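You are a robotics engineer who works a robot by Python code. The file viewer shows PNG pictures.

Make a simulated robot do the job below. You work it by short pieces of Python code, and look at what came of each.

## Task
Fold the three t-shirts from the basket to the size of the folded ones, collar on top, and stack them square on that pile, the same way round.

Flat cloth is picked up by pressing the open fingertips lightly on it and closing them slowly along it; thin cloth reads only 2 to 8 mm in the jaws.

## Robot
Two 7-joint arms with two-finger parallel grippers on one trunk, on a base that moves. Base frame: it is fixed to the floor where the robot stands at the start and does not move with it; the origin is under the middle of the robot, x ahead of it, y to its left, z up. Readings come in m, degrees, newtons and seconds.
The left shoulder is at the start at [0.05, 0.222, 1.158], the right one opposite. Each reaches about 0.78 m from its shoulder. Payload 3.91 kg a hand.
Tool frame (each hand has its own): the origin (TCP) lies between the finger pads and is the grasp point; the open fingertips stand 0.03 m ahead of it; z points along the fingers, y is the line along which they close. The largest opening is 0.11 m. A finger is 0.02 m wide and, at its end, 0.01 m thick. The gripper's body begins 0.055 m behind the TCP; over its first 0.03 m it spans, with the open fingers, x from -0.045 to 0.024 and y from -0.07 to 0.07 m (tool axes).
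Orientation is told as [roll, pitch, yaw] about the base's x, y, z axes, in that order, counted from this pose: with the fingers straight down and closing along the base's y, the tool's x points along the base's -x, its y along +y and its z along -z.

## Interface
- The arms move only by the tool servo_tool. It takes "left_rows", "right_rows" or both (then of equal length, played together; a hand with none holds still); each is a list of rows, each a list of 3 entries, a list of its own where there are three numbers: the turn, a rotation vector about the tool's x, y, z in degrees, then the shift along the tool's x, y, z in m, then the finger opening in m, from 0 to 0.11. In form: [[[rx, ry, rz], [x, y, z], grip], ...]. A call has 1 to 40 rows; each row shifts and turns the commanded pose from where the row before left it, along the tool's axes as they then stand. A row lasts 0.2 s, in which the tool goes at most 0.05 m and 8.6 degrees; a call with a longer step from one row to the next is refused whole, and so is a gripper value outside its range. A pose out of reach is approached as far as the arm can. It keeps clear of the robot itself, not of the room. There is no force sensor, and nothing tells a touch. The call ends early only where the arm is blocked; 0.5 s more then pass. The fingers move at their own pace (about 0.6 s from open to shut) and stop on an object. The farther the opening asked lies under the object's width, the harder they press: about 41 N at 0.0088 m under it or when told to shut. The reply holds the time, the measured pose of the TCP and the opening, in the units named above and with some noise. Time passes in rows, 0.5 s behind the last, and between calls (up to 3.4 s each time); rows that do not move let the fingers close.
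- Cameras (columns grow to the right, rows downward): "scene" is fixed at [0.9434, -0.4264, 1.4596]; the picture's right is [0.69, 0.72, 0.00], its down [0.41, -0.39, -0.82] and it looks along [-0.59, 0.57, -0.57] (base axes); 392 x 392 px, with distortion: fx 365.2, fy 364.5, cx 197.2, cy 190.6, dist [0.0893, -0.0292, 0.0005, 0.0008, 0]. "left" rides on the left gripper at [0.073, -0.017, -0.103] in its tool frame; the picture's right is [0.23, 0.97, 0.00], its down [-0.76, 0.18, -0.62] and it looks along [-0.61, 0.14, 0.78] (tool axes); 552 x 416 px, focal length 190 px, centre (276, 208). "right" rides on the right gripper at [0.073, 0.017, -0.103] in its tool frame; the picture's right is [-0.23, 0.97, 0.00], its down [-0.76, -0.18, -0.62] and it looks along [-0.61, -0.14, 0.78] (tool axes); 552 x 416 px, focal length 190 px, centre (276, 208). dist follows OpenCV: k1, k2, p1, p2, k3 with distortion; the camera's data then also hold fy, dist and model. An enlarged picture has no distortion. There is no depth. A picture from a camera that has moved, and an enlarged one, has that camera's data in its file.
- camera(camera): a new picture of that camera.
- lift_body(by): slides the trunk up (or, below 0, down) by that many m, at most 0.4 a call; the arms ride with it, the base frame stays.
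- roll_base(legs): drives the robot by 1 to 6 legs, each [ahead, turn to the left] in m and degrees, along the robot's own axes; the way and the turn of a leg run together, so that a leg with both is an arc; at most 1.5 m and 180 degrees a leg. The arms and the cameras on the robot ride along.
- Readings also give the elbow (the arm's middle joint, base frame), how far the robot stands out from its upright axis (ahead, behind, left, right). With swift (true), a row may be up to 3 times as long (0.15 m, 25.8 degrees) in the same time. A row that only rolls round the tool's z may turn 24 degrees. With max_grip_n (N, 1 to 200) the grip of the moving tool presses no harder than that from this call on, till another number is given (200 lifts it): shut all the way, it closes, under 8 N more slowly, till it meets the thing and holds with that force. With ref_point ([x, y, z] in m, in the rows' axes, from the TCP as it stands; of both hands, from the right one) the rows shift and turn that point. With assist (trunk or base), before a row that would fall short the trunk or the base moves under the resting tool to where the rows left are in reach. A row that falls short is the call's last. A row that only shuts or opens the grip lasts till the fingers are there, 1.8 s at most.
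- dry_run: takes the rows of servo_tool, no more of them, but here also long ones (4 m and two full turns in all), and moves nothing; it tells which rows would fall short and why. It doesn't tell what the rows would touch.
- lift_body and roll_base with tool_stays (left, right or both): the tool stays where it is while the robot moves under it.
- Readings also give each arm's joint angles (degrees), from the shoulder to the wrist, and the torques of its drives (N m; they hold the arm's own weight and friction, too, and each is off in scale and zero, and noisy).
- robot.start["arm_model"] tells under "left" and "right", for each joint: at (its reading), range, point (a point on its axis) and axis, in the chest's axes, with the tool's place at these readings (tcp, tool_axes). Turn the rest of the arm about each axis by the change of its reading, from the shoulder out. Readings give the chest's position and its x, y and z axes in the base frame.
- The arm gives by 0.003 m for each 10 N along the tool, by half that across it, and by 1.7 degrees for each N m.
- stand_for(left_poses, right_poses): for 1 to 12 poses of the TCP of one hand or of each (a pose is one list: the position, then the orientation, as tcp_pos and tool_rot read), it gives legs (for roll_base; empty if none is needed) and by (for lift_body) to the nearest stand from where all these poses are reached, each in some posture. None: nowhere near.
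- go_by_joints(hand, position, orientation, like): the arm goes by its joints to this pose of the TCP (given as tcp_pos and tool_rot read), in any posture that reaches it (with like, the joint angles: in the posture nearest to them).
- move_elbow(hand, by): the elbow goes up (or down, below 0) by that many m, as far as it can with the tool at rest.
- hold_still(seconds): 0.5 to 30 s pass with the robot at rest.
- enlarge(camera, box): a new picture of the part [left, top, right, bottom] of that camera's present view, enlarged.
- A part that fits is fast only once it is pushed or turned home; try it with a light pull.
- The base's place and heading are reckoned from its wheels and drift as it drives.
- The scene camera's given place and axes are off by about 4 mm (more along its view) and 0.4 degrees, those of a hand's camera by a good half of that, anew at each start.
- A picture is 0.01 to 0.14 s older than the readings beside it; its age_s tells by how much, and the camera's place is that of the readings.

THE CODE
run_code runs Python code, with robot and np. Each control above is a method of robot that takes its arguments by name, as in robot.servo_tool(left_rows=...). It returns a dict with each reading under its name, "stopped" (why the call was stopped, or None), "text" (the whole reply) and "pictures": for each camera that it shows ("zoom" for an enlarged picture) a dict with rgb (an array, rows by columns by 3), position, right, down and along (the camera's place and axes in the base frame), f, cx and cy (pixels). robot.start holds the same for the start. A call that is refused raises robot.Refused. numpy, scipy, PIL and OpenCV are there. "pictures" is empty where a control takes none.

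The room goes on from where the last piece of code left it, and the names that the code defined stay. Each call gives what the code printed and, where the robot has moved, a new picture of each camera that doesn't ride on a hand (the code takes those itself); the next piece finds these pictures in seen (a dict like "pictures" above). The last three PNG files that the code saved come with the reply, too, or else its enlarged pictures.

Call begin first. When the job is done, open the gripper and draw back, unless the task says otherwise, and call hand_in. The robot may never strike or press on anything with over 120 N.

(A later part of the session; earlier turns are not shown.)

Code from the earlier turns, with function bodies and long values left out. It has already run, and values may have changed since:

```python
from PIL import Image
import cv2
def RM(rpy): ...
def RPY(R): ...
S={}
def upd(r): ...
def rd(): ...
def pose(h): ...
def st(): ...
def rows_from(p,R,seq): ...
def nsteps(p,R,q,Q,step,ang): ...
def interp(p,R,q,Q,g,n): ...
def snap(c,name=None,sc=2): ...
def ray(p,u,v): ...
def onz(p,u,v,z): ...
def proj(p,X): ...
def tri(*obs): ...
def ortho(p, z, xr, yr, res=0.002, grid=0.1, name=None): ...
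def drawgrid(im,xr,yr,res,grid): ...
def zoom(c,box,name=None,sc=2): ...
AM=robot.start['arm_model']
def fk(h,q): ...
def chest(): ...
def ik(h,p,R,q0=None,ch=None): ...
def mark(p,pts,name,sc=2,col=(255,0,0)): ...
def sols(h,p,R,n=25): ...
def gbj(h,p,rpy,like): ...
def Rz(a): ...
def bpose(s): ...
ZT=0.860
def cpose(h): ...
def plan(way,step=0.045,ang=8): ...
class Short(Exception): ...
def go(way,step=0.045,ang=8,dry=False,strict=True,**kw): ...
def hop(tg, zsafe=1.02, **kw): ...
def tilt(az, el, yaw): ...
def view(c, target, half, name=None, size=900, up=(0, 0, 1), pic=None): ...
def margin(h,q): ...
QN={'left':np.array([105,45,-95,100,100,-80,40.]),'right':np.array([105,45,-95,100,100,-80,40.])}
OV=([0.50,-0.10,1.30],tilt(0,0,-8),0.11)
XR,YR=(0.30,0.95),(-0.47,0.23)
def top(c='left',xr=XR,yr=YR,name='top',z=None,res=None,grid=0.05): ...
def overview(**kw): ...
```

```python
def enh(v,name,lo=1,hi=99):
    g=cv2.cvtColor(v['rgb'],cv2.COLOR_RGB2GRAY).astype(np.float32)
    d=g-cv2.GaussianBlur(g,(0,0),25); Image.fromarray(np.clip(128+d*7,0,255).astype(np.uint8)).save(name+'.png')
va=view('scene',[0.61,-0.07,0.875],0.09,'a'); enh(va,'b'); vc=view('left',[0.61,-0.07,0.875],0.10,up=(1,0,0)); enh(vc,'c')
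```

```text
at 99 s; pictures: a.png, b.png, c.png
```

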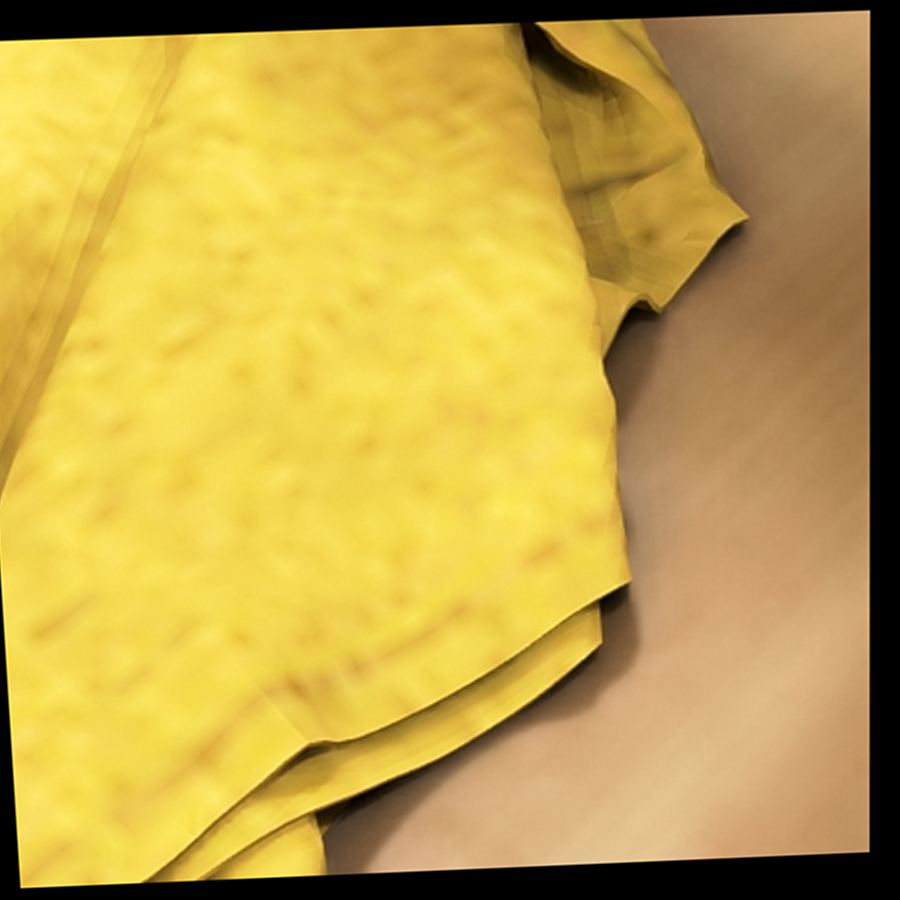

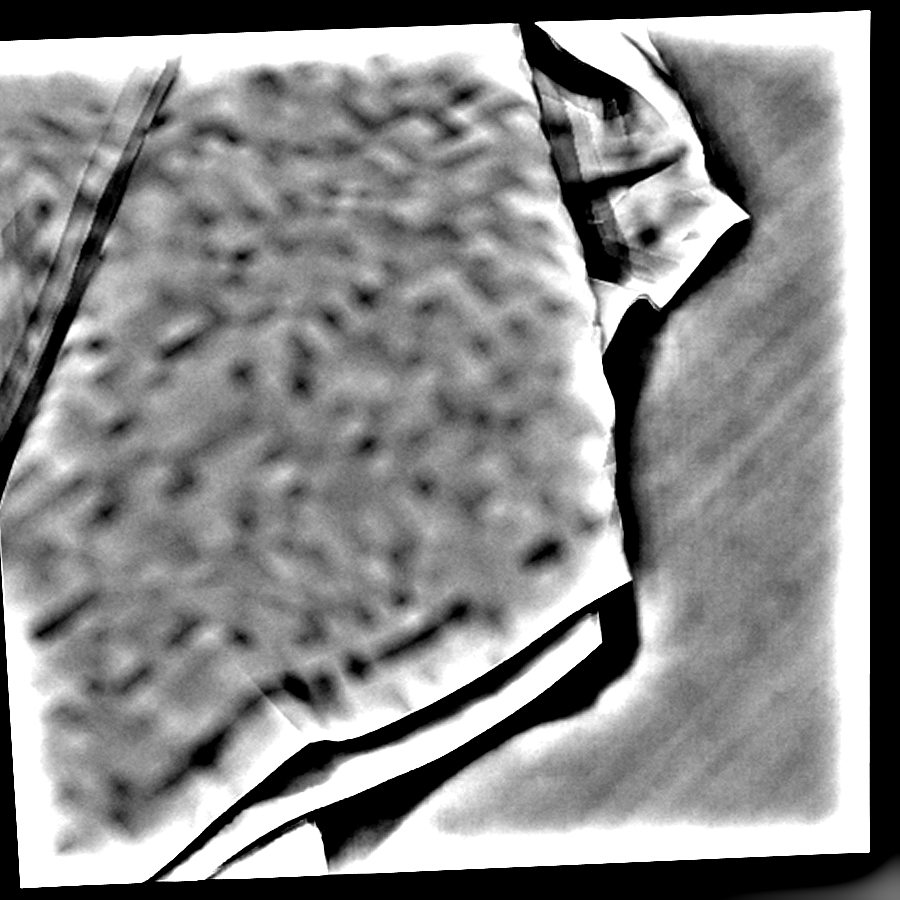

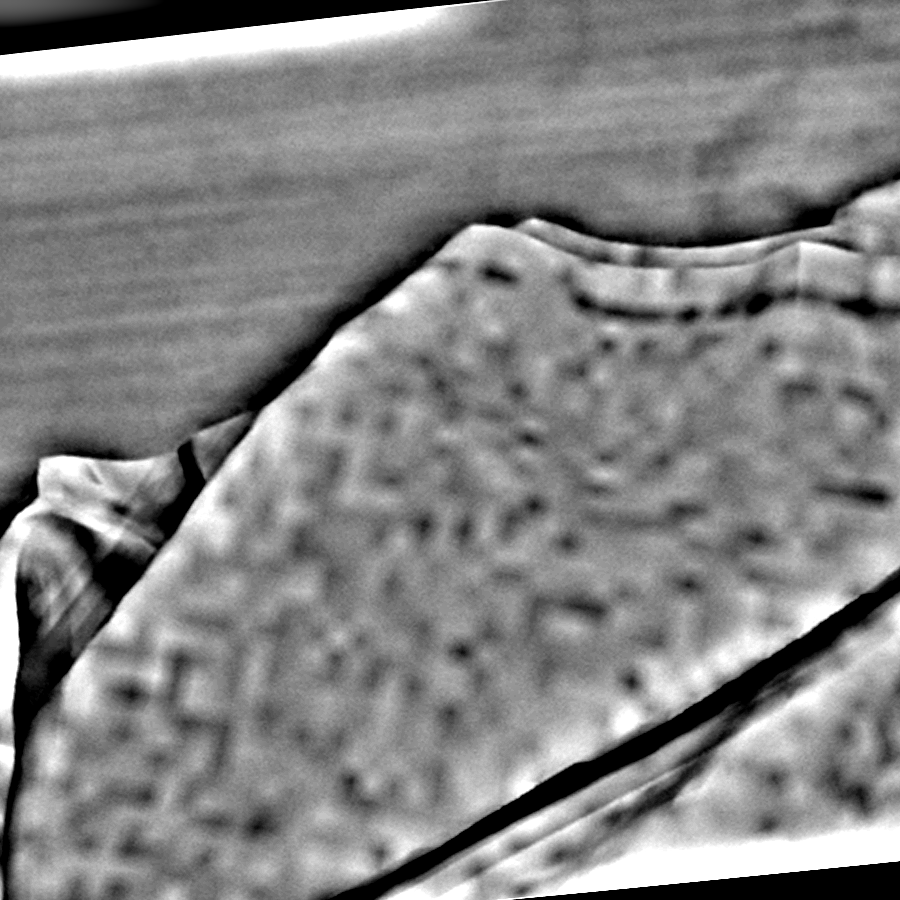

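```python
print('A',tri((va,630,582),(vc,472,225)))
print('A2',tri((va,602,643),(vc,533,219)))
print('collar corner',tri((va,748,217),(vc,40,458)))
va=view('scene',[0.53,0.04,0.875],0.11); vc=view('left',[0.51,0.04,0.875],0.12,up=(1,0,0))
print('junction',tri((va,435,380),(vc,462,372)),tri((va,385,415),(vc,500,385)))
print('sleeve tip',tri((va,262,80),(vc,245,790)))
print('ridge',tri((va,450,482),(vc,508,300)))
```

```text
A (array([ 0.6604, -0.0744,  0.8798]), [5.3, 4.5])
A2 (array([ 0.6638, -0.0874,  0.8755]), [9.7, 8.1])
collar corner (array([0.6096, 0.0233, 0.8704]), [0.5, 0.5])
junction (array([0.5264, 0.0336, 0.8981]), [15.6, 14.6]) (array([0.5224, 0.023 , 0.8928]), [6.7, 6.2])
sleeve tip (array([0.4198, 0.0873, 0.9045]), [8.3, 8.6])
ridge (array([0.5454, 0.0215, 0.8867]), [3.3, 3.0])
at 99 s; pictures: 110_zoom.png, 111_zoom.png
```

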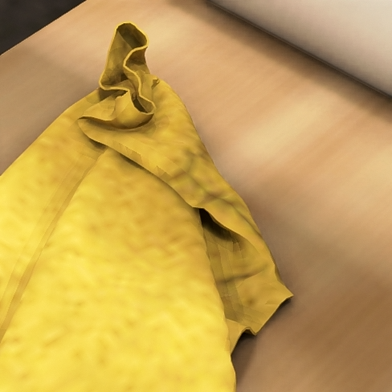

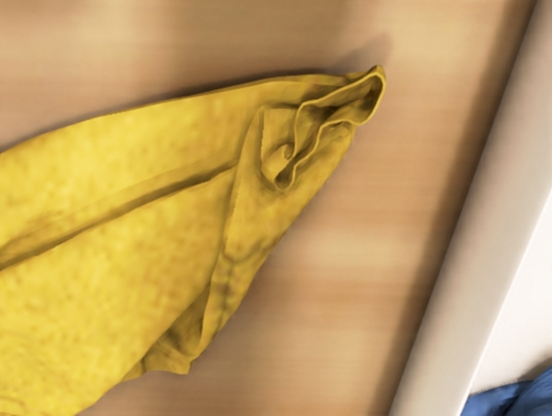

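```python
def chk(h,p,R,q0=None,tag=''):
    q,e=ik(h,p,R,QN[h] if q0 is None else q0); print(tag,h,np.round(p,2),q.round(),'err',round(e,1),'margin',margin(h,q).round()); return q
for yaw in(90,-90,0):
    for az,el in((60,50),(0,50)):
        chk('right',[0.6,-0.31,1.33],tilt(az,el,yaw),tag=(yaw,az,el))
chk('right',[0.648,-0.075,0.89],[0,0,-42]);chk('right',[0.648,-0.075,0.89],[0,0,138]);
```

```text
(90, 60, 50) right [ 0.6  -0.31  1.33] [109.  69. -70. 107. 119. -74. -40.] err 0.0 margin 37.0
(90, 0, 50) right [ 0.6  -0.31  1.33] [128.  58. -84. 124.  81. -92. -22.] err 0.0 margin 20.0
(-90, 60, 50) right [ 0.6  -0.31  1.33] [123.  70. -87. 107. 124. -70. 137.] err 0.0 margin 35.0
(-90, 0, 50) right [ 0.6  -0.31  1.33] [125.  58. -82. 124.  80. -93. 158.] err 0.0 margin 14.0
(0, 60, 50) right [ 0.6  -0.31  1.33] [116.  70. -78. 107. 121. -72.  49.] err 0.0 margin 37.0
(0, 0, 50) right [ 0.6  -0.31  1.33] [127.  58. -84. 124.  81. -93.  68.] err 0.0 margin 20.0
 right [ 0.65 -0.08  0.89] [  79.    2. -107.   62.   89.  -70.  107.] err 0.0 margin 25.0
 right [ 0.65 -0.08  0.89] [  80.    2. -107.   62.   89.  -69.  -73.] err 0.0 margin 25.0
at 99 s; pictures: none, as the robot has not moved
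```

```python
def pinch(tg,dz=0.0,lift=0.04,nclose=6,zs=0.97):
    # tg {hand:(x,y,R or rpy,opening[,dz])}
    def P(h,z): 
        t=tg[h]; R=t[2] if np.ndim(t[2])==2 else RM(t[2])
        tip=np.array([t[0],t[1],ZT+0.0003+(t[4] if len(t)>4 else dz)+z+0.01*abs(R[2,0])])
        return tip-0.03*R[:,2]
    hop({h:(P(h,0.035),tg[h][2],tg[h][3]) for h in tg},zsafe=zs)
    go([{**{h:(P(h,0),) for h in tg},'step':0.012},{**{h:(None,) for h in tg},'n':1},{**{h:(None,None,0.0) for h in tg},'n':nclose,'slowgrip':1},{**{h:(None,) for h in tg},'n':2}]+([{**{h:(P(h,lift),) for h in tg},'step':0.02}] if lift else []))
    print({h:(S[h+'_grip_width'],S[h+'_tcp_pos']) for h in tg})
PARKL=([0.45,0.25,1.12],[0,0,-10],0.11)
go({'left':PARKL})
pinch({'right':(0.651,-0.074,[0,0,138],0.05,0.002)})
view('scene',[0.62,-0.07,0.89],0.15,'a');
```

```text
{'right': (0.0035, [0.6502, -0.0731, 0.9313])}
at 110 s; pictures: scene, a.png
```

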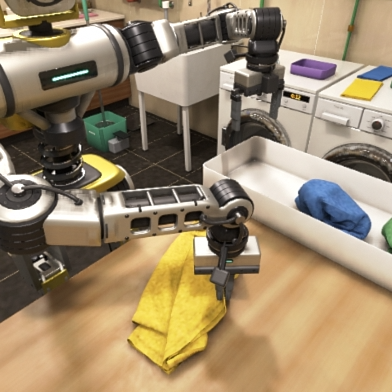

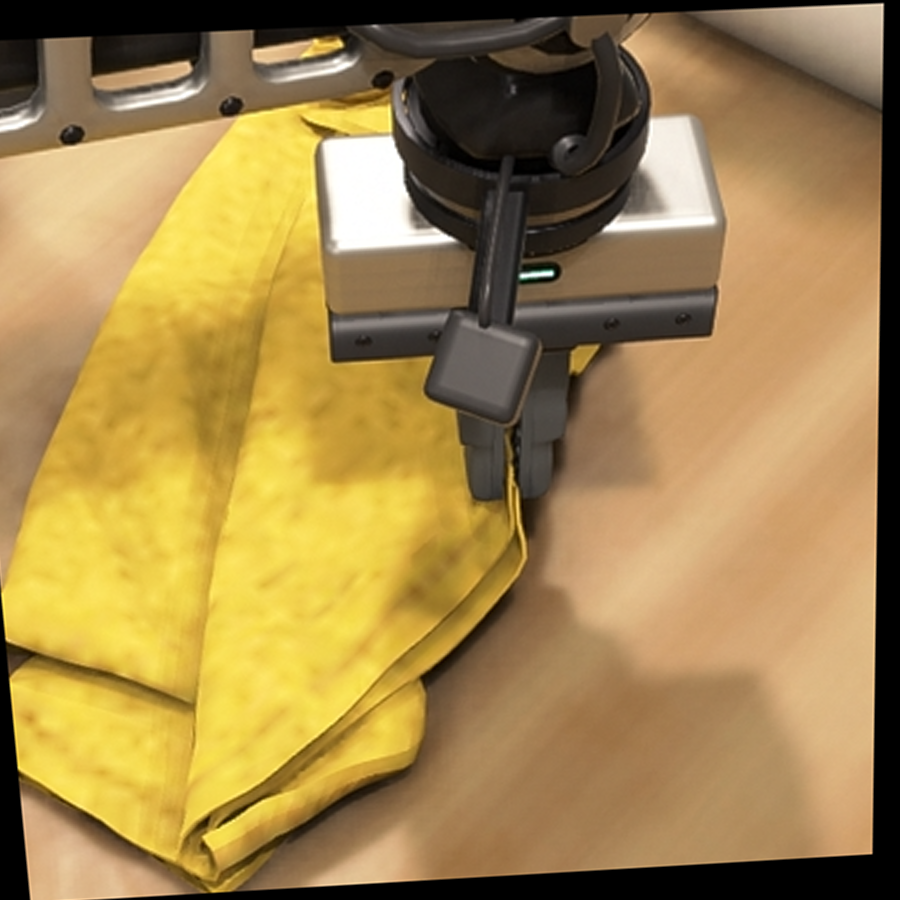

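```python
go([{'right':([0.59,-0.12,1.0],[0,0,115])},{'right':([0.50,-0.19,0.99],[0,0,90])}],step=0.03)
go({'left':([0.5,0.10,1.12],[0,0,-10],0.11)})
view('scene',[0.56,-0.05,0.89],0.2,'a');pt=top('left',xr=(0.38,0.78),yr=(-0.25,0.15))
```

```text
at 114 s; pictures: scene, a.png, top.png
```

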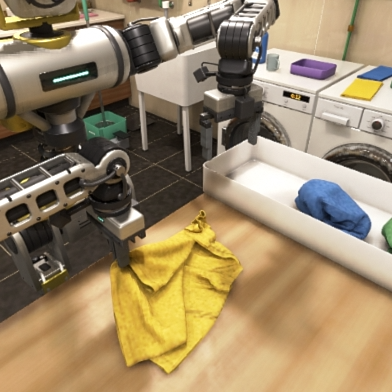

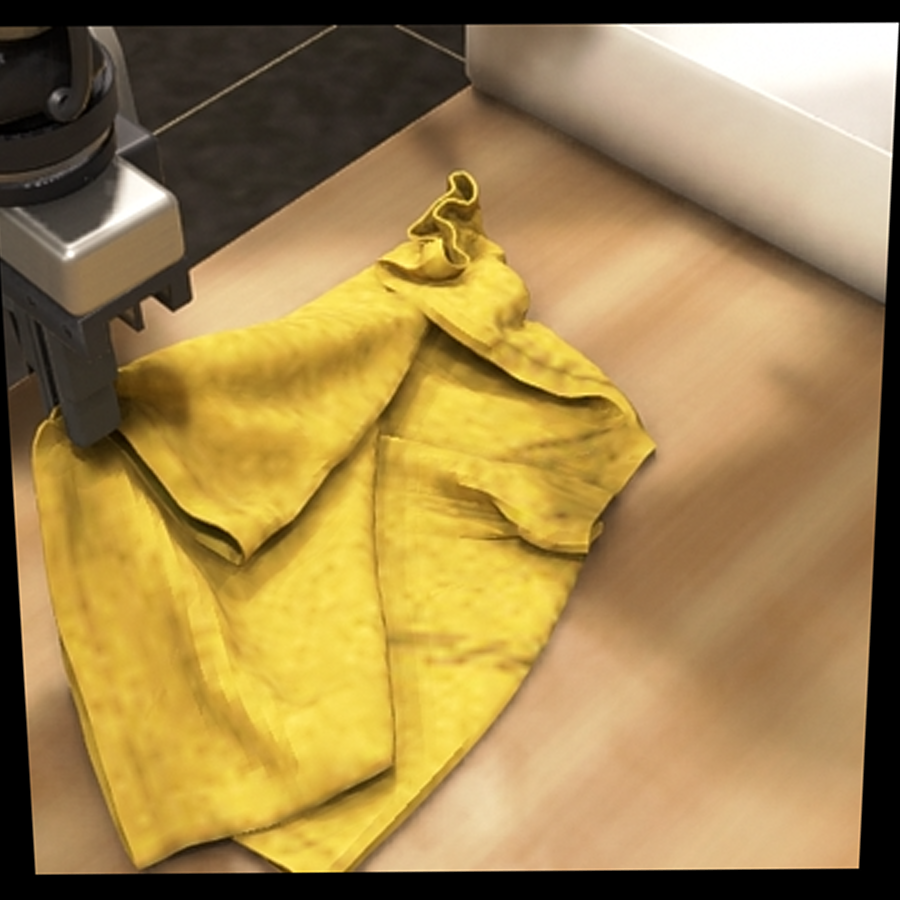

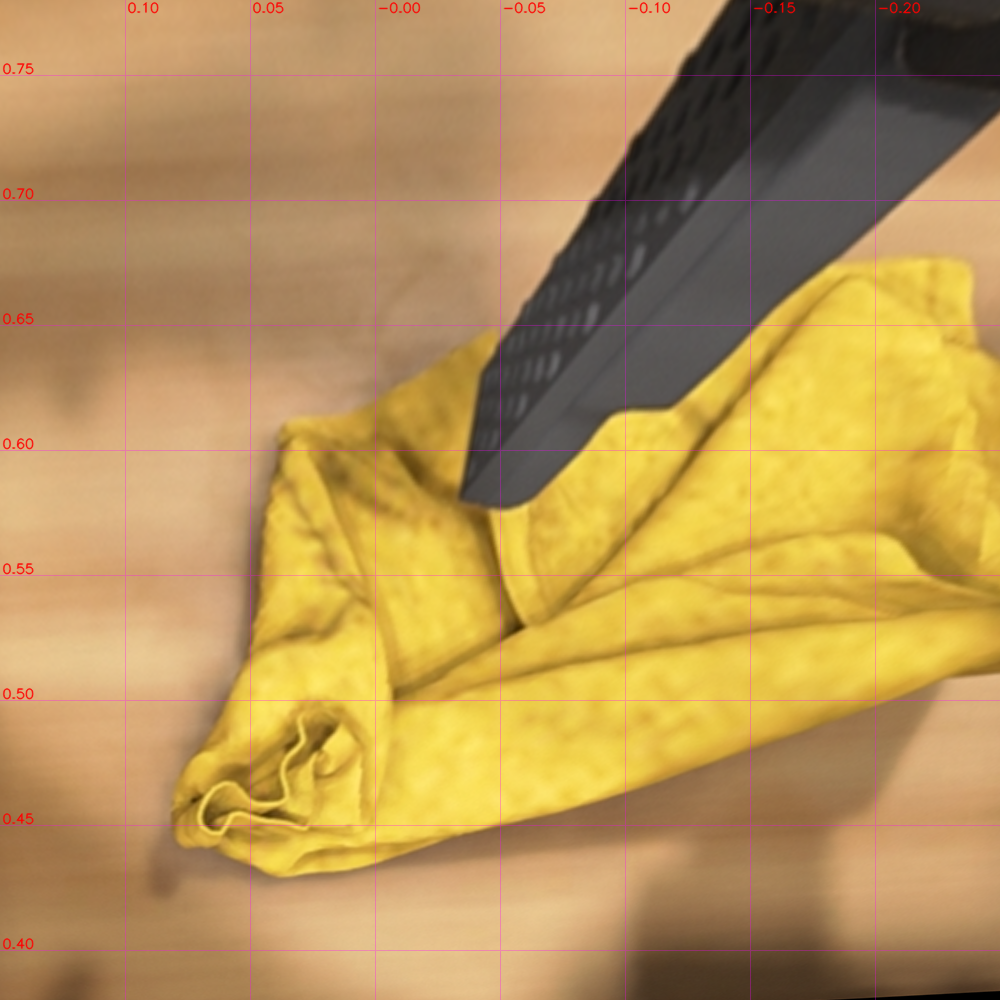

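```python
def release(hs,op=0.04,up=0.08,away=None):
    go([{**{h:(None,None,op) for h in hs},'n':3},{**{h:(cpose(h)[0]+[0,0,up]+(0 if away is None else np.array(away[h])),) for h in hs},'step':0.03}])
go({'right':([0.46,-0.2,0.92],)},step=0.03); release(['right'])
PARKR=([0.42,-0.47,1.12],[0,0,30],0.11)
hop({'right':PARKR,'left':OV})
pt=top('left',xr=(0.40,0.75),yr=(-0.25,0.10));va=view('scene',[0.6,-0.03,0.87],0.11,'a');vc=view('left',[0.6,-0.03,0.87],0.11,'c',up=(1,0,0))
```

```text
short left 0.136 1 [0.5004, 0.0019, 1.2103] [0.1, -0.1, -9.0] [125.0, 35.0, -97.6, 113.4, 121.0, -90.9, 64.0]
short right 0.167 34 [0.4455, -0.3158, 1.062] [-0.2, 0.0, 64.0] [74.5, 66.6, -70.7, 144.0, 90.3, -97.9, 15.9]
['t: 118.5', 'right hand out of reach, approached as far as the arm can: row 5 (row 5: joint 4 at its end (1 is at the shoulder); short by 0.02 m and 4.0 degrees)', "left joints allow a turn about the tool's z of: [240.0, -140.0]", "right joints allow a turn about the tool's z of: [150.0, -180.0]"]
Traceback (most recent call last):
  File "code37", line 5, in <module>
    hop({'right':PARKR,'left':OV})
    ~~~^^^^^^^^^^^^^^^^^^^^^^^^^^^
  File "code23", line 9, in hop
    return go(way,**kw)
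  File "code22", line 45, in go
    if strict: raise Short()
               ^^^^^^^^^^^^^
Short
at 119 s; pictures: scene
```

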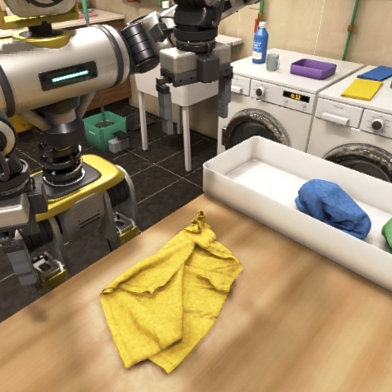

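```python
PARKR=([0.52,-0.50,1.10],[0,0,30],0.11); PARKL=([0.52,0.25,1.10],[0,0,-20],0.11)
go({'right':([0.52,-0.33,1.07],)}); hop({'right':PARKR,'left':OV})
pt=top('left',xr=(0.40,0.75),yr=(-0.25,0.10));va=view('scene',[0.6,-0.03,0.87],0.11,'a');vc=view('left',[0.6,-0.03,0.87],0.11,'c',up=(1,0,0))
```

```text
at 121 s; pictures: scene, top.png, a.png, c.png
```

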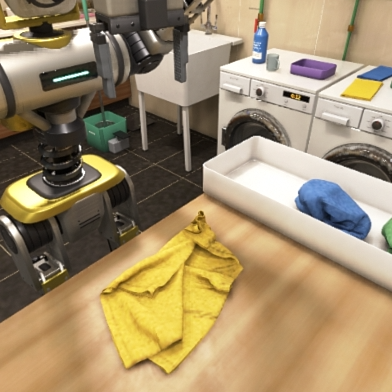

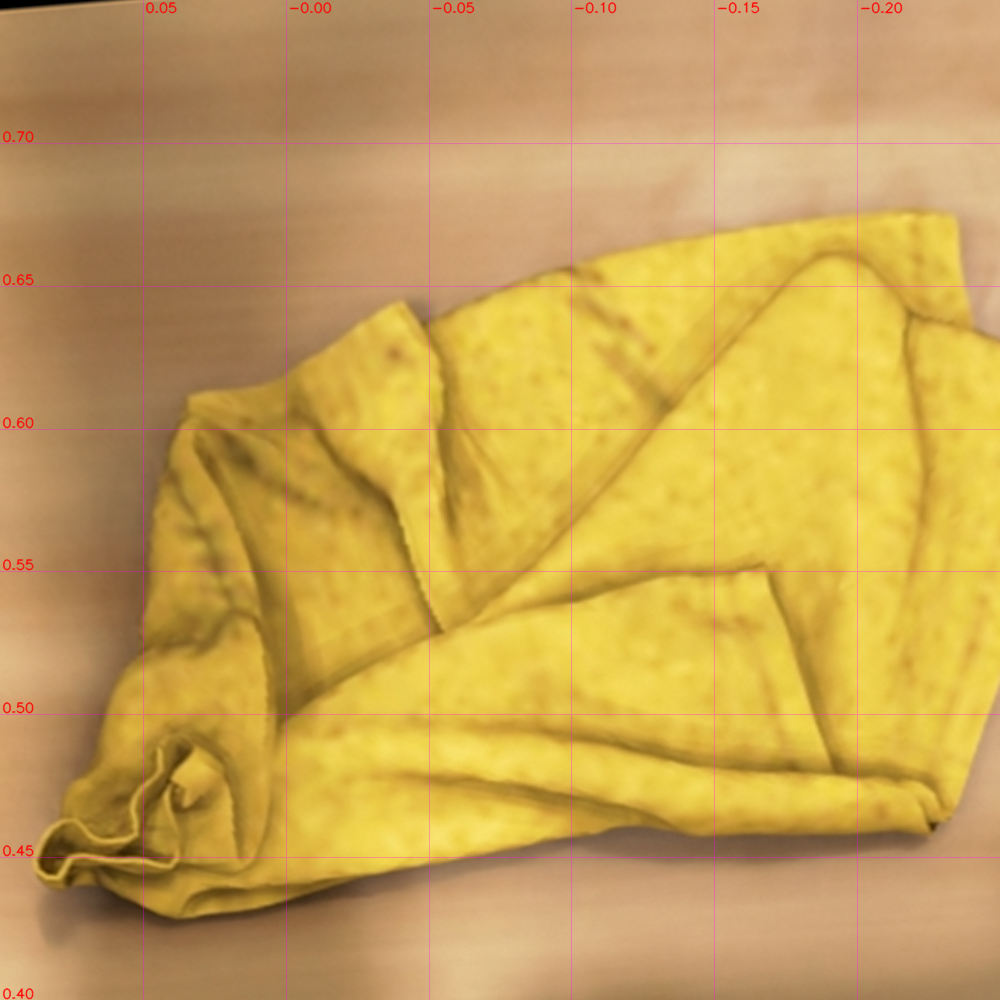

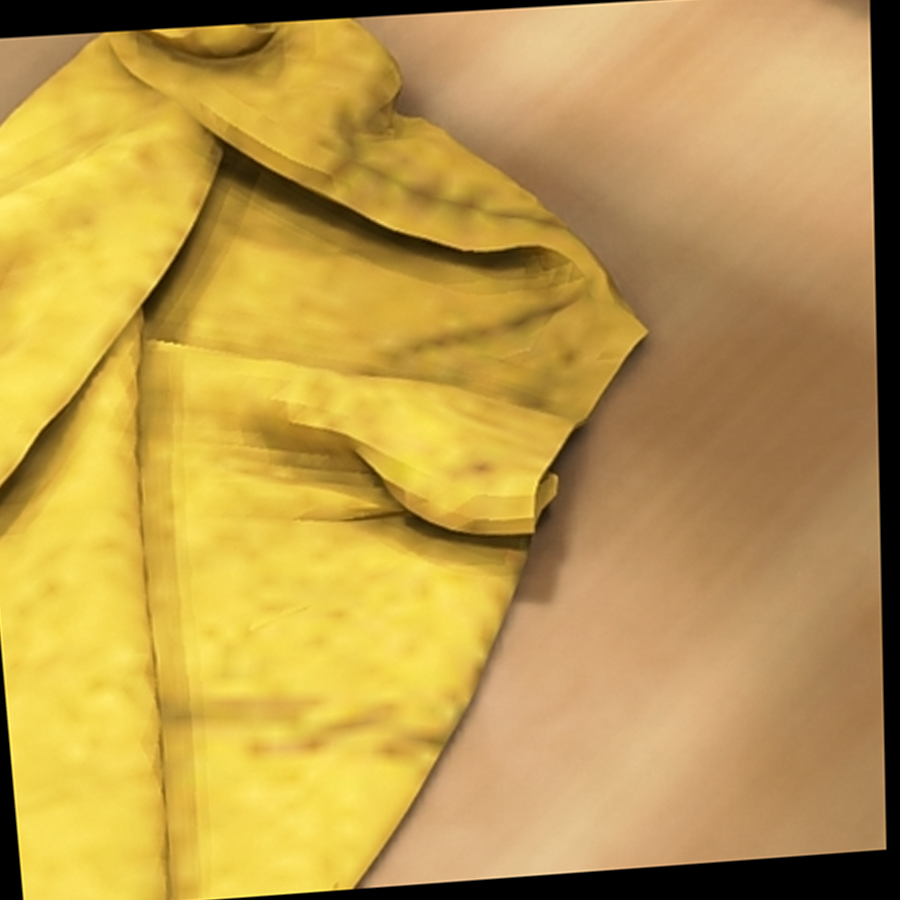

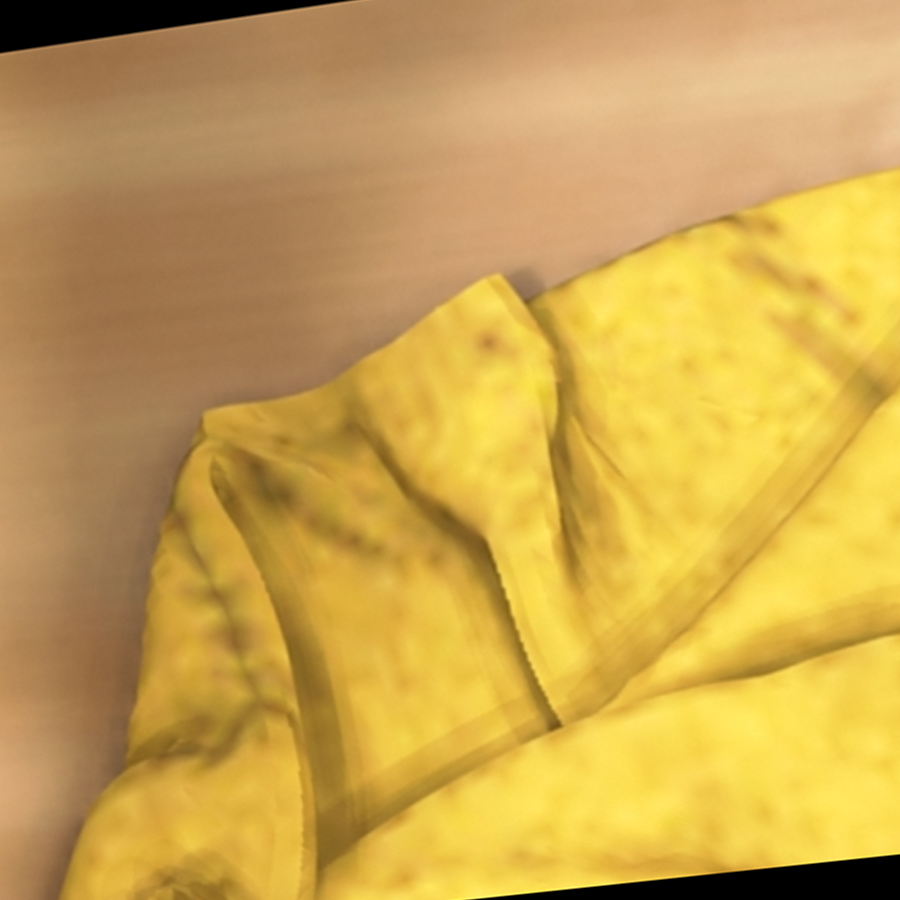

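```python
go({'left':([0.53,0.03,1.05],[0,0,15],0.05)})
pinch({'left':(0.538,0.027,[0,0,15],0.045,0.012),'right':(0.648,-0.098,[0,0,108],0.045,0.0)},lift=0.05)
go({'left':([0.56,0.0,1.0],[0,0,-50]),'right':([0.62,-0.20,1.0],[0,0,95])},step=0.03)
view('scene',[0.58,-0.09,0.93],0.2,'a');st()
```

```text
{'left': (0.0026, [0.5374, 0.0285, 0.9523]), 'right': (0.0025, [0.6471, -0.0993, 0.9392])}
t 133.1 base [0.1609, -0.1226, 3.5] chest [0.1637, -0.1189, 1.2423] stopped None
  left [0.5615, -0.0012, 0.9999] [-0.3, -0.1, -49.7] 0.0026 J [103.4, 28.0, -116.1, 106.5, 96.7, -67.8, 21.1] elb [0.4571, 0.2453, 1.2947]
  right [0.6204, -0.1994, 0.9991] [0.4, 0.2, 95.0] 0.0026 J [74.9, 30.6, -80.0, 95.9, 77.5, -93.7, -27.6] elb [0.4915, -0.4559, 1.1787]
at 134 s; pictures: scene, a.png
```

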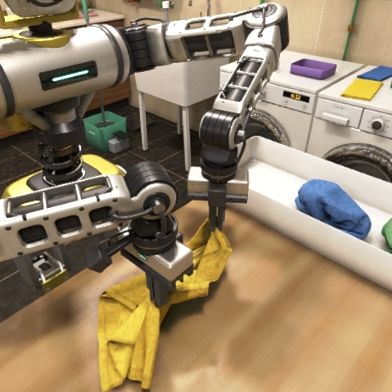

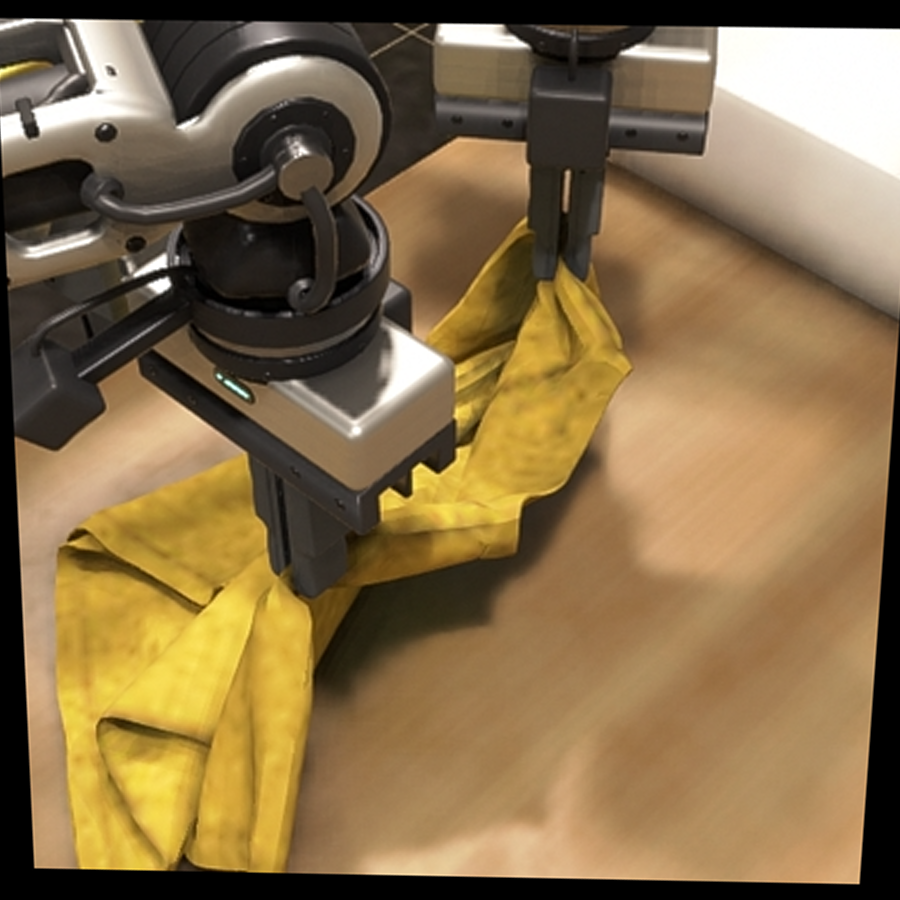

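```python
YC=-0.13
def both(x,z,w,el,yc=None,azin=30,xo=0):
    yc=YC if yc is None else yc
    return {'left':([x-xo,yc+w/2,z],tilt(-azin,el,-90)),'right':([x+xo,yc-w/2,z],tilt(azin,el,90))}
w=[both(0.60,1.12,0.225,15),both(0.60,1.36,0.23,50)]
go(w,dry=True);go(w,step=0.04);st()
view('scene',[0.6,-0.13,1.12],0.3,'a');
```

```text
every row is in reach (rows 12)
t 136.9 base [0.161, -0.1226, 3.5] chest [0.1625, -0.1198, 1.2403] stopped None
  left [0.604, -0.0156, 1.3614] [45.8, -22.5, -99.8] 0.0026 J [131.2, 43.1, -89.8, 108.9, 97.9, -66.0, -19.8] elb [0.3637, 0.306, 1.3916]
  right [0.6002, -0.2454, 1.3614] [-46.2, -22.8, 99.2] 0.0026 J [102.3, 48.3, -50.2, 115.8, 84.7, -93.2, -18.3] elb [0.4406, -0.5358, 1.2987]
at 137 s; pictures: scene, a.png
```

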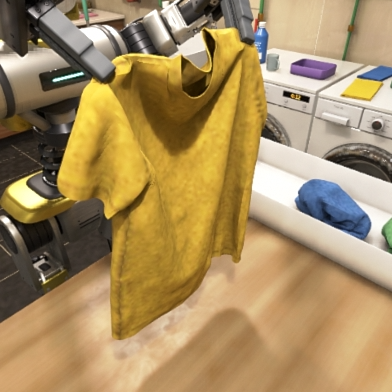

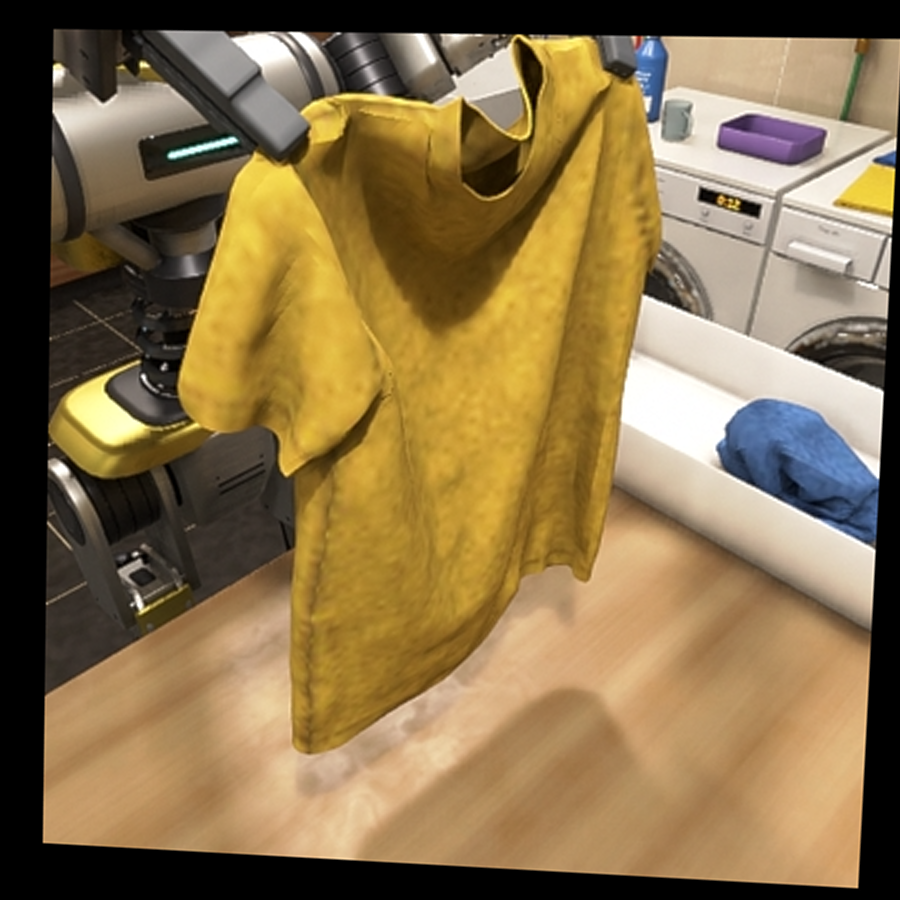

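```python
upd(robot.lift_body(by=-0.07,tool_stays='both')); st()
W=0.255
w=[both(0.55,1.32,W,55,azin=60),both(0.43,1.29,W,60,azin=80),both(0.43,1.25,W,60,azin=80),both(0.55,1.10,W,40,azin=60),both(0.70,0.96,W,25,azin=20),both(0.79,0.905,W,25,azin=0)]
go(w,dry=True,step=0.04)
```

```text
t 140.9 base [0.1609, -0.1226, 3.5] chest [0.1646, -0.1201, 1.1731] stopped None
  left [0.6034, -0.0166, 1.3615] [45.8, -22.5, -99.9] 0.0026 J [136.0, 38.1, -86.5, 96.2, 105.0, -72.9, -26.6] elb [0.3572, 0.2835, 1.3502]
  right [0.5998, -0.2452, 1.3612] [-46.2, -22.7, 99.3] 0.0026 J [112.3, 42.1, -50.5, 103.0, 88.1, -98.9, -22.3] elb [0.4481, -0.5129, 1.2715]
every row is in reach (rows 24)
at 141 s; pictures: scene
```

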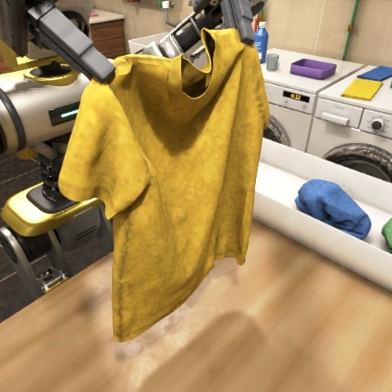

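```python
go(w[:2],step=0.03);st()
view('scene',[0.45,-0.13,1.08],0.3,'a');
```

```text
t 143.9 base [0.1609, -0.1226, 3.5] chest [0.1638, -0.1192, 1.1682] stopped None
  left [0.4302, -0.0048, 1.2896] [16.5, -58.5, -98.8] 0.0026 J [120.6, 68.4, -71.9, 126.6, 143.6, -58.9, -23.0] elb [0.2884, 0.3805, 1.2388]
  right [0.4289, -0.2587, 1.2897] [-16.4, -58.8, 99.5] 0.0026 J [83.0, 71.9, -24.3, 128.6, 136.9, -73.8, -11.8] elb [0.3458, -0.6114, 1.1742]
at 144 s; pictures: scene, a.png
```

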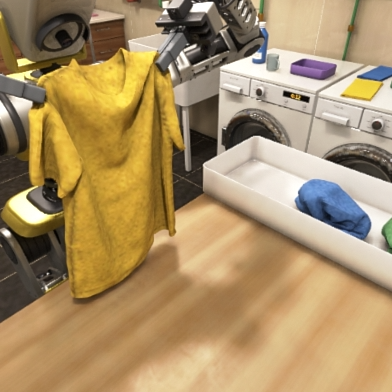

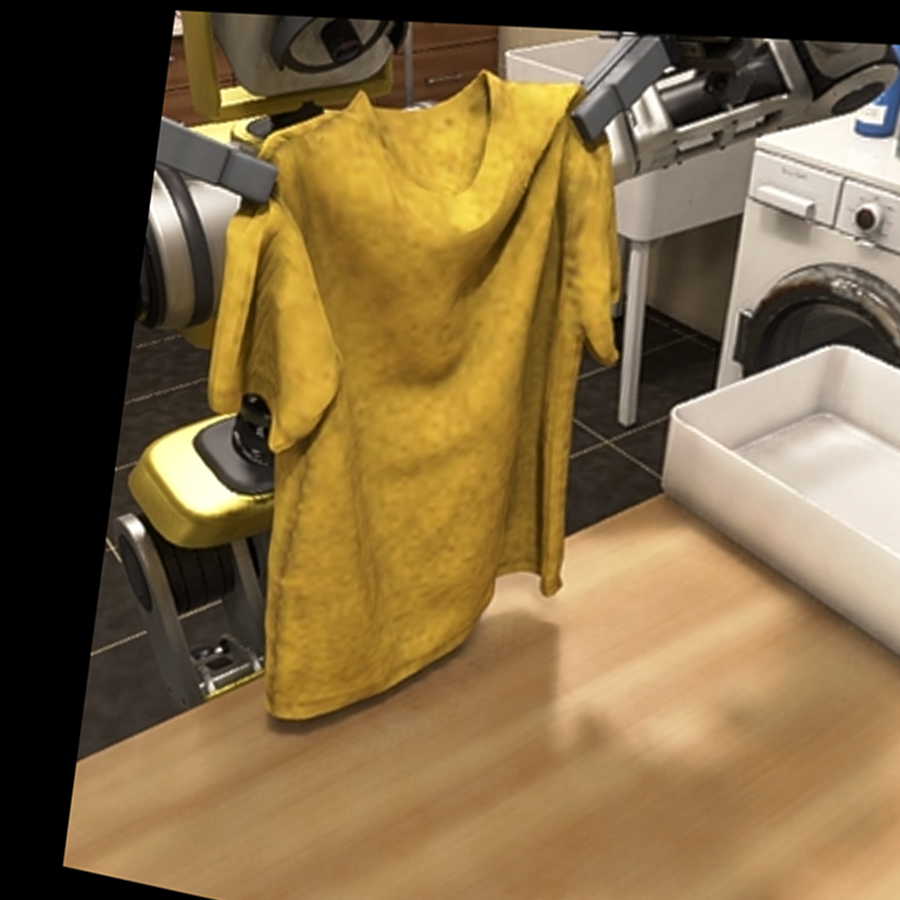

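```python
w=[both(0.44,1.265,W,60,azin=80),both(0.59,1.12,W,40,azin=60),both(0.73,0.975,W,25,azin=20),both(0.805,0.90,W,25,azin=0)]
go(w,step=0.04);st()
view('scene',[0.6,-0.13,0.88],0.3,'a');
```

```text
t 151.4 base [0.1609, -0.1226, 3.5] chest [0.1614, -0.12, 1.1711] stopped None
  left [0.8032, -0.0028, 0.9002] [25.1, 0.3, -90.2] 0.0026 J [87.4, 9.0, -109.4, 51.7, 81.7, -54.2, -43.7] elb [0.4939, 0.1527, 1.1533]
  right [0.8079, -0.26, 0.9012] [-25.3, -0.1, 89.8] 0.0026 J [69.4, 25.3, -72.1, 64.8, 52.6, -70.7, -46.7] elb [0.4923, -0.4319, 1.081]
at 152 s; pictures: scene, a.png
```

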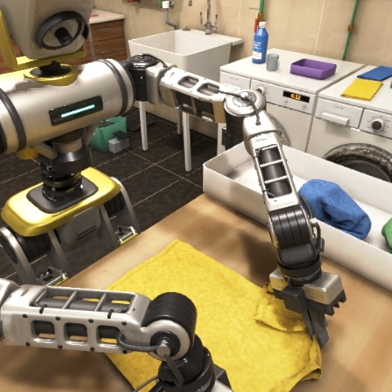

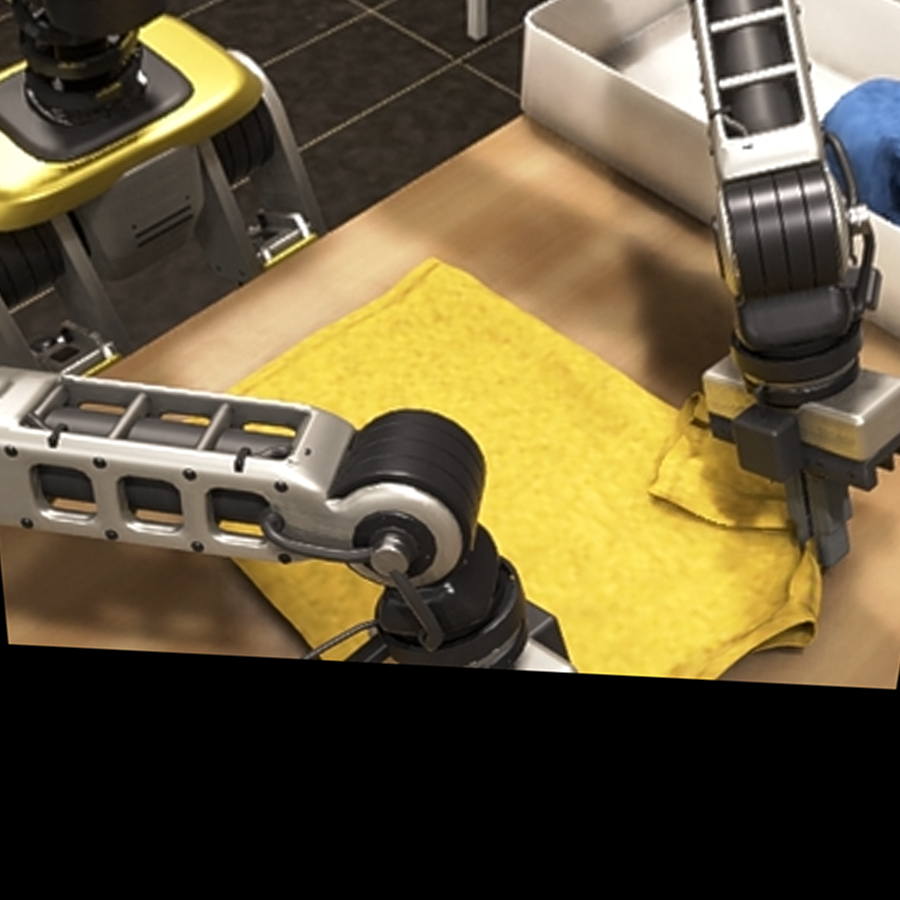

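```python
release(['left','right'],op=0.025,up=0.1)
OV=([0.50,-0.10,1.27],tilt(0,3,-8),0.11)
hop({'right':PARKR,'left':OV}); st()
pt=top('left',xr=(0.35,0.92),yr=(-0.42,0.15))
```

```text
t 164.1 base [0.1609, -0.1226, 3.5] chest [0.1629, -0.1207, 1.1705] stopped None
  left [0.4995, -0.0994, 1.2714] [0.5, -2.9, -7.9] 0.1099 J [136.6, 12.5, -90.4, 84.6, 132.3, -101.9, 65.0] elb [0.3977, 0.1629, 1.382]
  right [0.518, -0.4973, 1.1011] [-0.4, 0.0, 30.0] 0.1098 J [79.4, 84.6, -54.3, 114.1, 99.5, -113.4, 4.6] elb [0.2917, -0.6286, 1.1763]
at 164 s; pictures: scene, top.png
```

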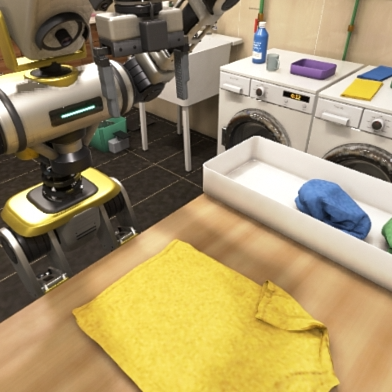

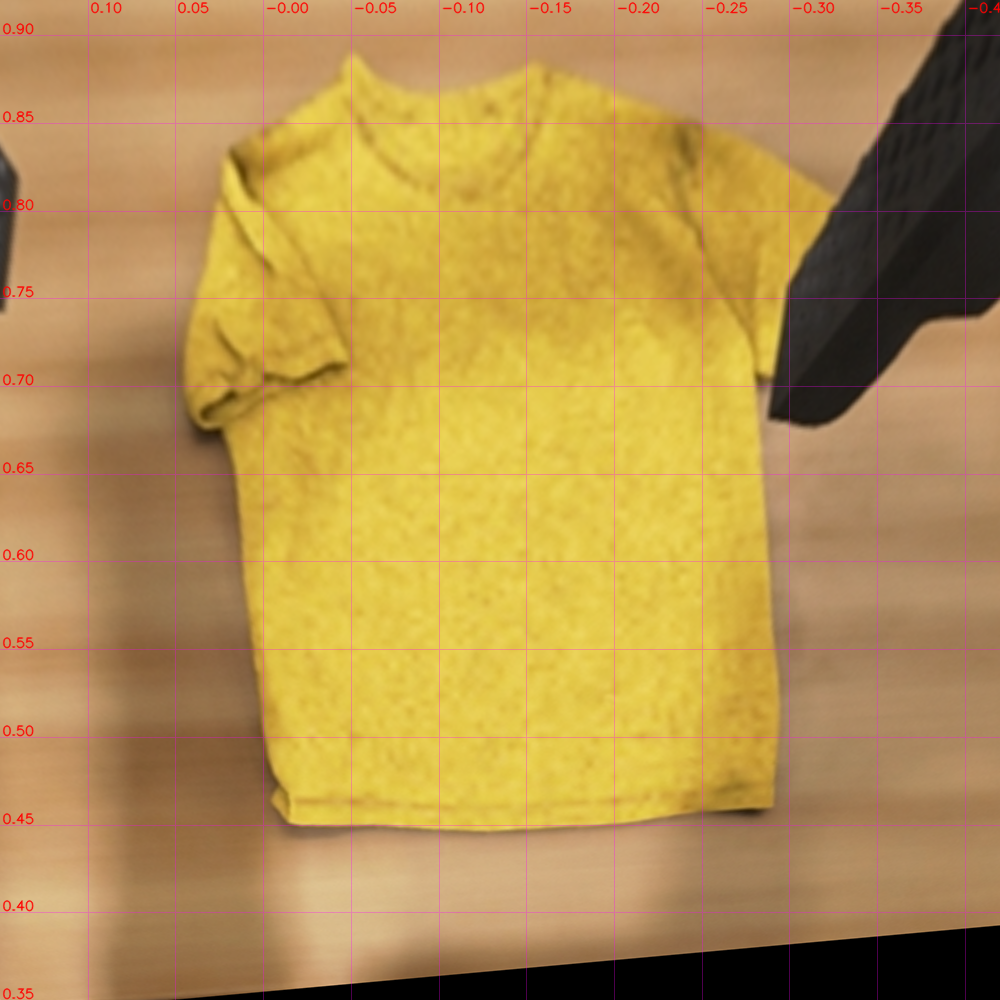

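```python
pinch({'left':(0.724,-0.026,[0,0,25],0.045,0.006)},lift=0.03)
view('scene',[0.73,-0.02,0.88],0.12,'a');
```

```text
{'left': (0.0038, [0.7231, -0.0226, 0.925])}
at 176 s; pictures: scene, a.png
```

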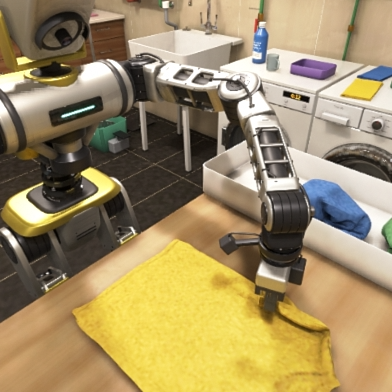

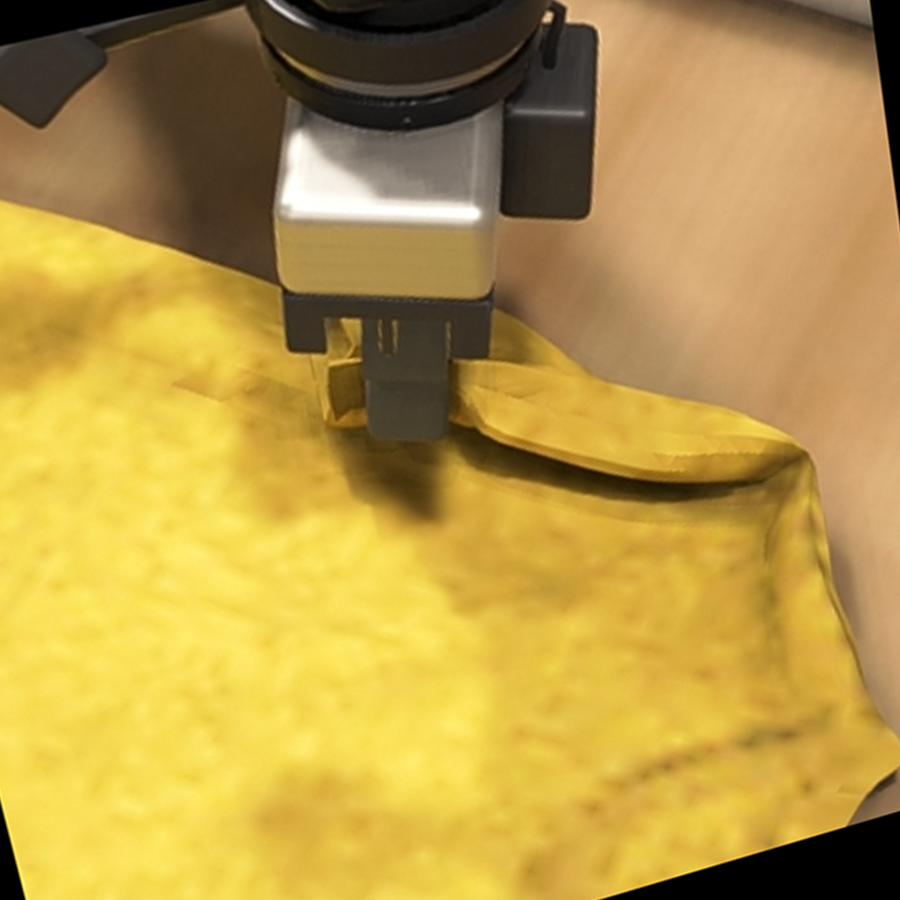

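```python
go([{'left':([0.735,0.03,0.955],tilt(0,10,0))},{'left':([0.765,0.10,0.915],tilt(0,15,-25))},{'left':([0.768,0.112,0.897],)}],step=0.025)
release(['left'],op=0.03,up=0.1)
OV=([0.50,-0.12,1.28],tilt(0,3,-14),0.11)
pt=overview(xr=(0.35,0.92),yr=(-0.42,0.15))
```

```text
at 184 s; pictures: scene, top.png
```

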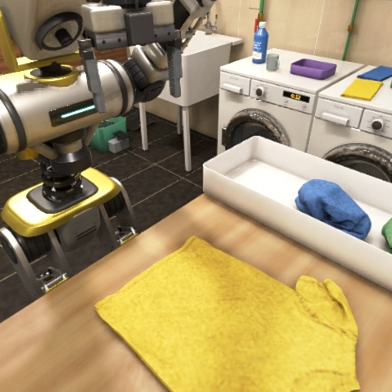

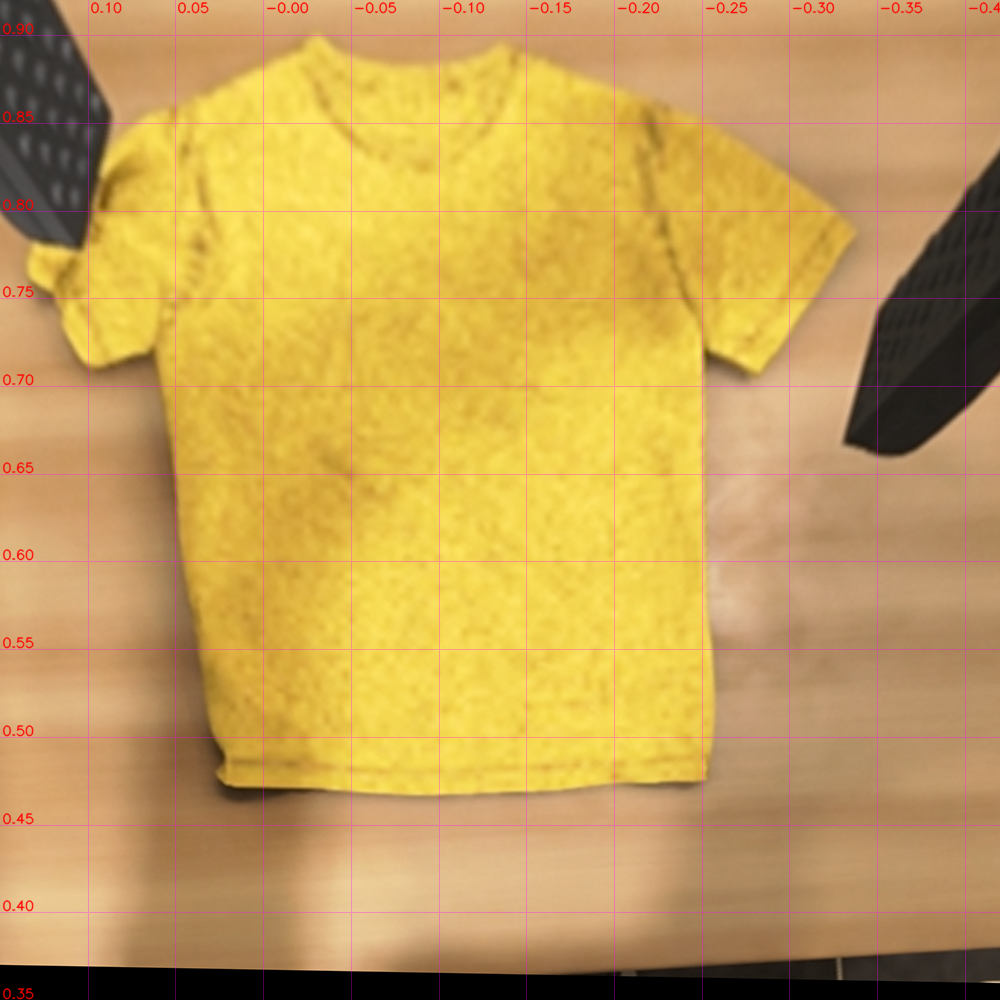

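```python
def drag(tg,dz=0.0005,step=0.015,zs=0.96):
    # tg {hand:(xy0,xy1,R,opening[,R1])}
    def P(h,i,z):
        R=tg[h][2] if (i==0 or len(tg[h])<5) else tg[h][4]; R=R if np.ndim(R)==2 else RM(R)
        return np.array([*tg[h][i],ZT+0.0003+dz+z+0.01*abs(R[2,0])+(tg[h][3]/2+0.01)*abs(R[2,1])])-0.03*R[:,2],R
    hop({h:(*P(h,0,0.03),tg[h][3]) for h in tg},zsafe=zs)
    go([{**{h:P(h,0,0) for h in tg},'step':0.012},{**{h:(None,) for h in tg},'n':1},{**{h:P(h,1,0) for h in tg},'step':step,'ang':5},{**{h:(None,) for h in tg},'n':1},{**{h:P(h,1,0.07) for h in tg},'step':0.03}])
drag({'left':((0.495,-0.005),(0.435,-0.03),tilt(180,10,0),0.0),'right':((0.495,-0.225),(0.435,-0.255),tilt(180,15,0),0.0)})
hop({'right':PARKR,'left':OV});pt=top('left',xr=(0.35,0.92),yr=(-0.42,0.15))
```

```text
at 193 s; pictures: scene, top.png
```

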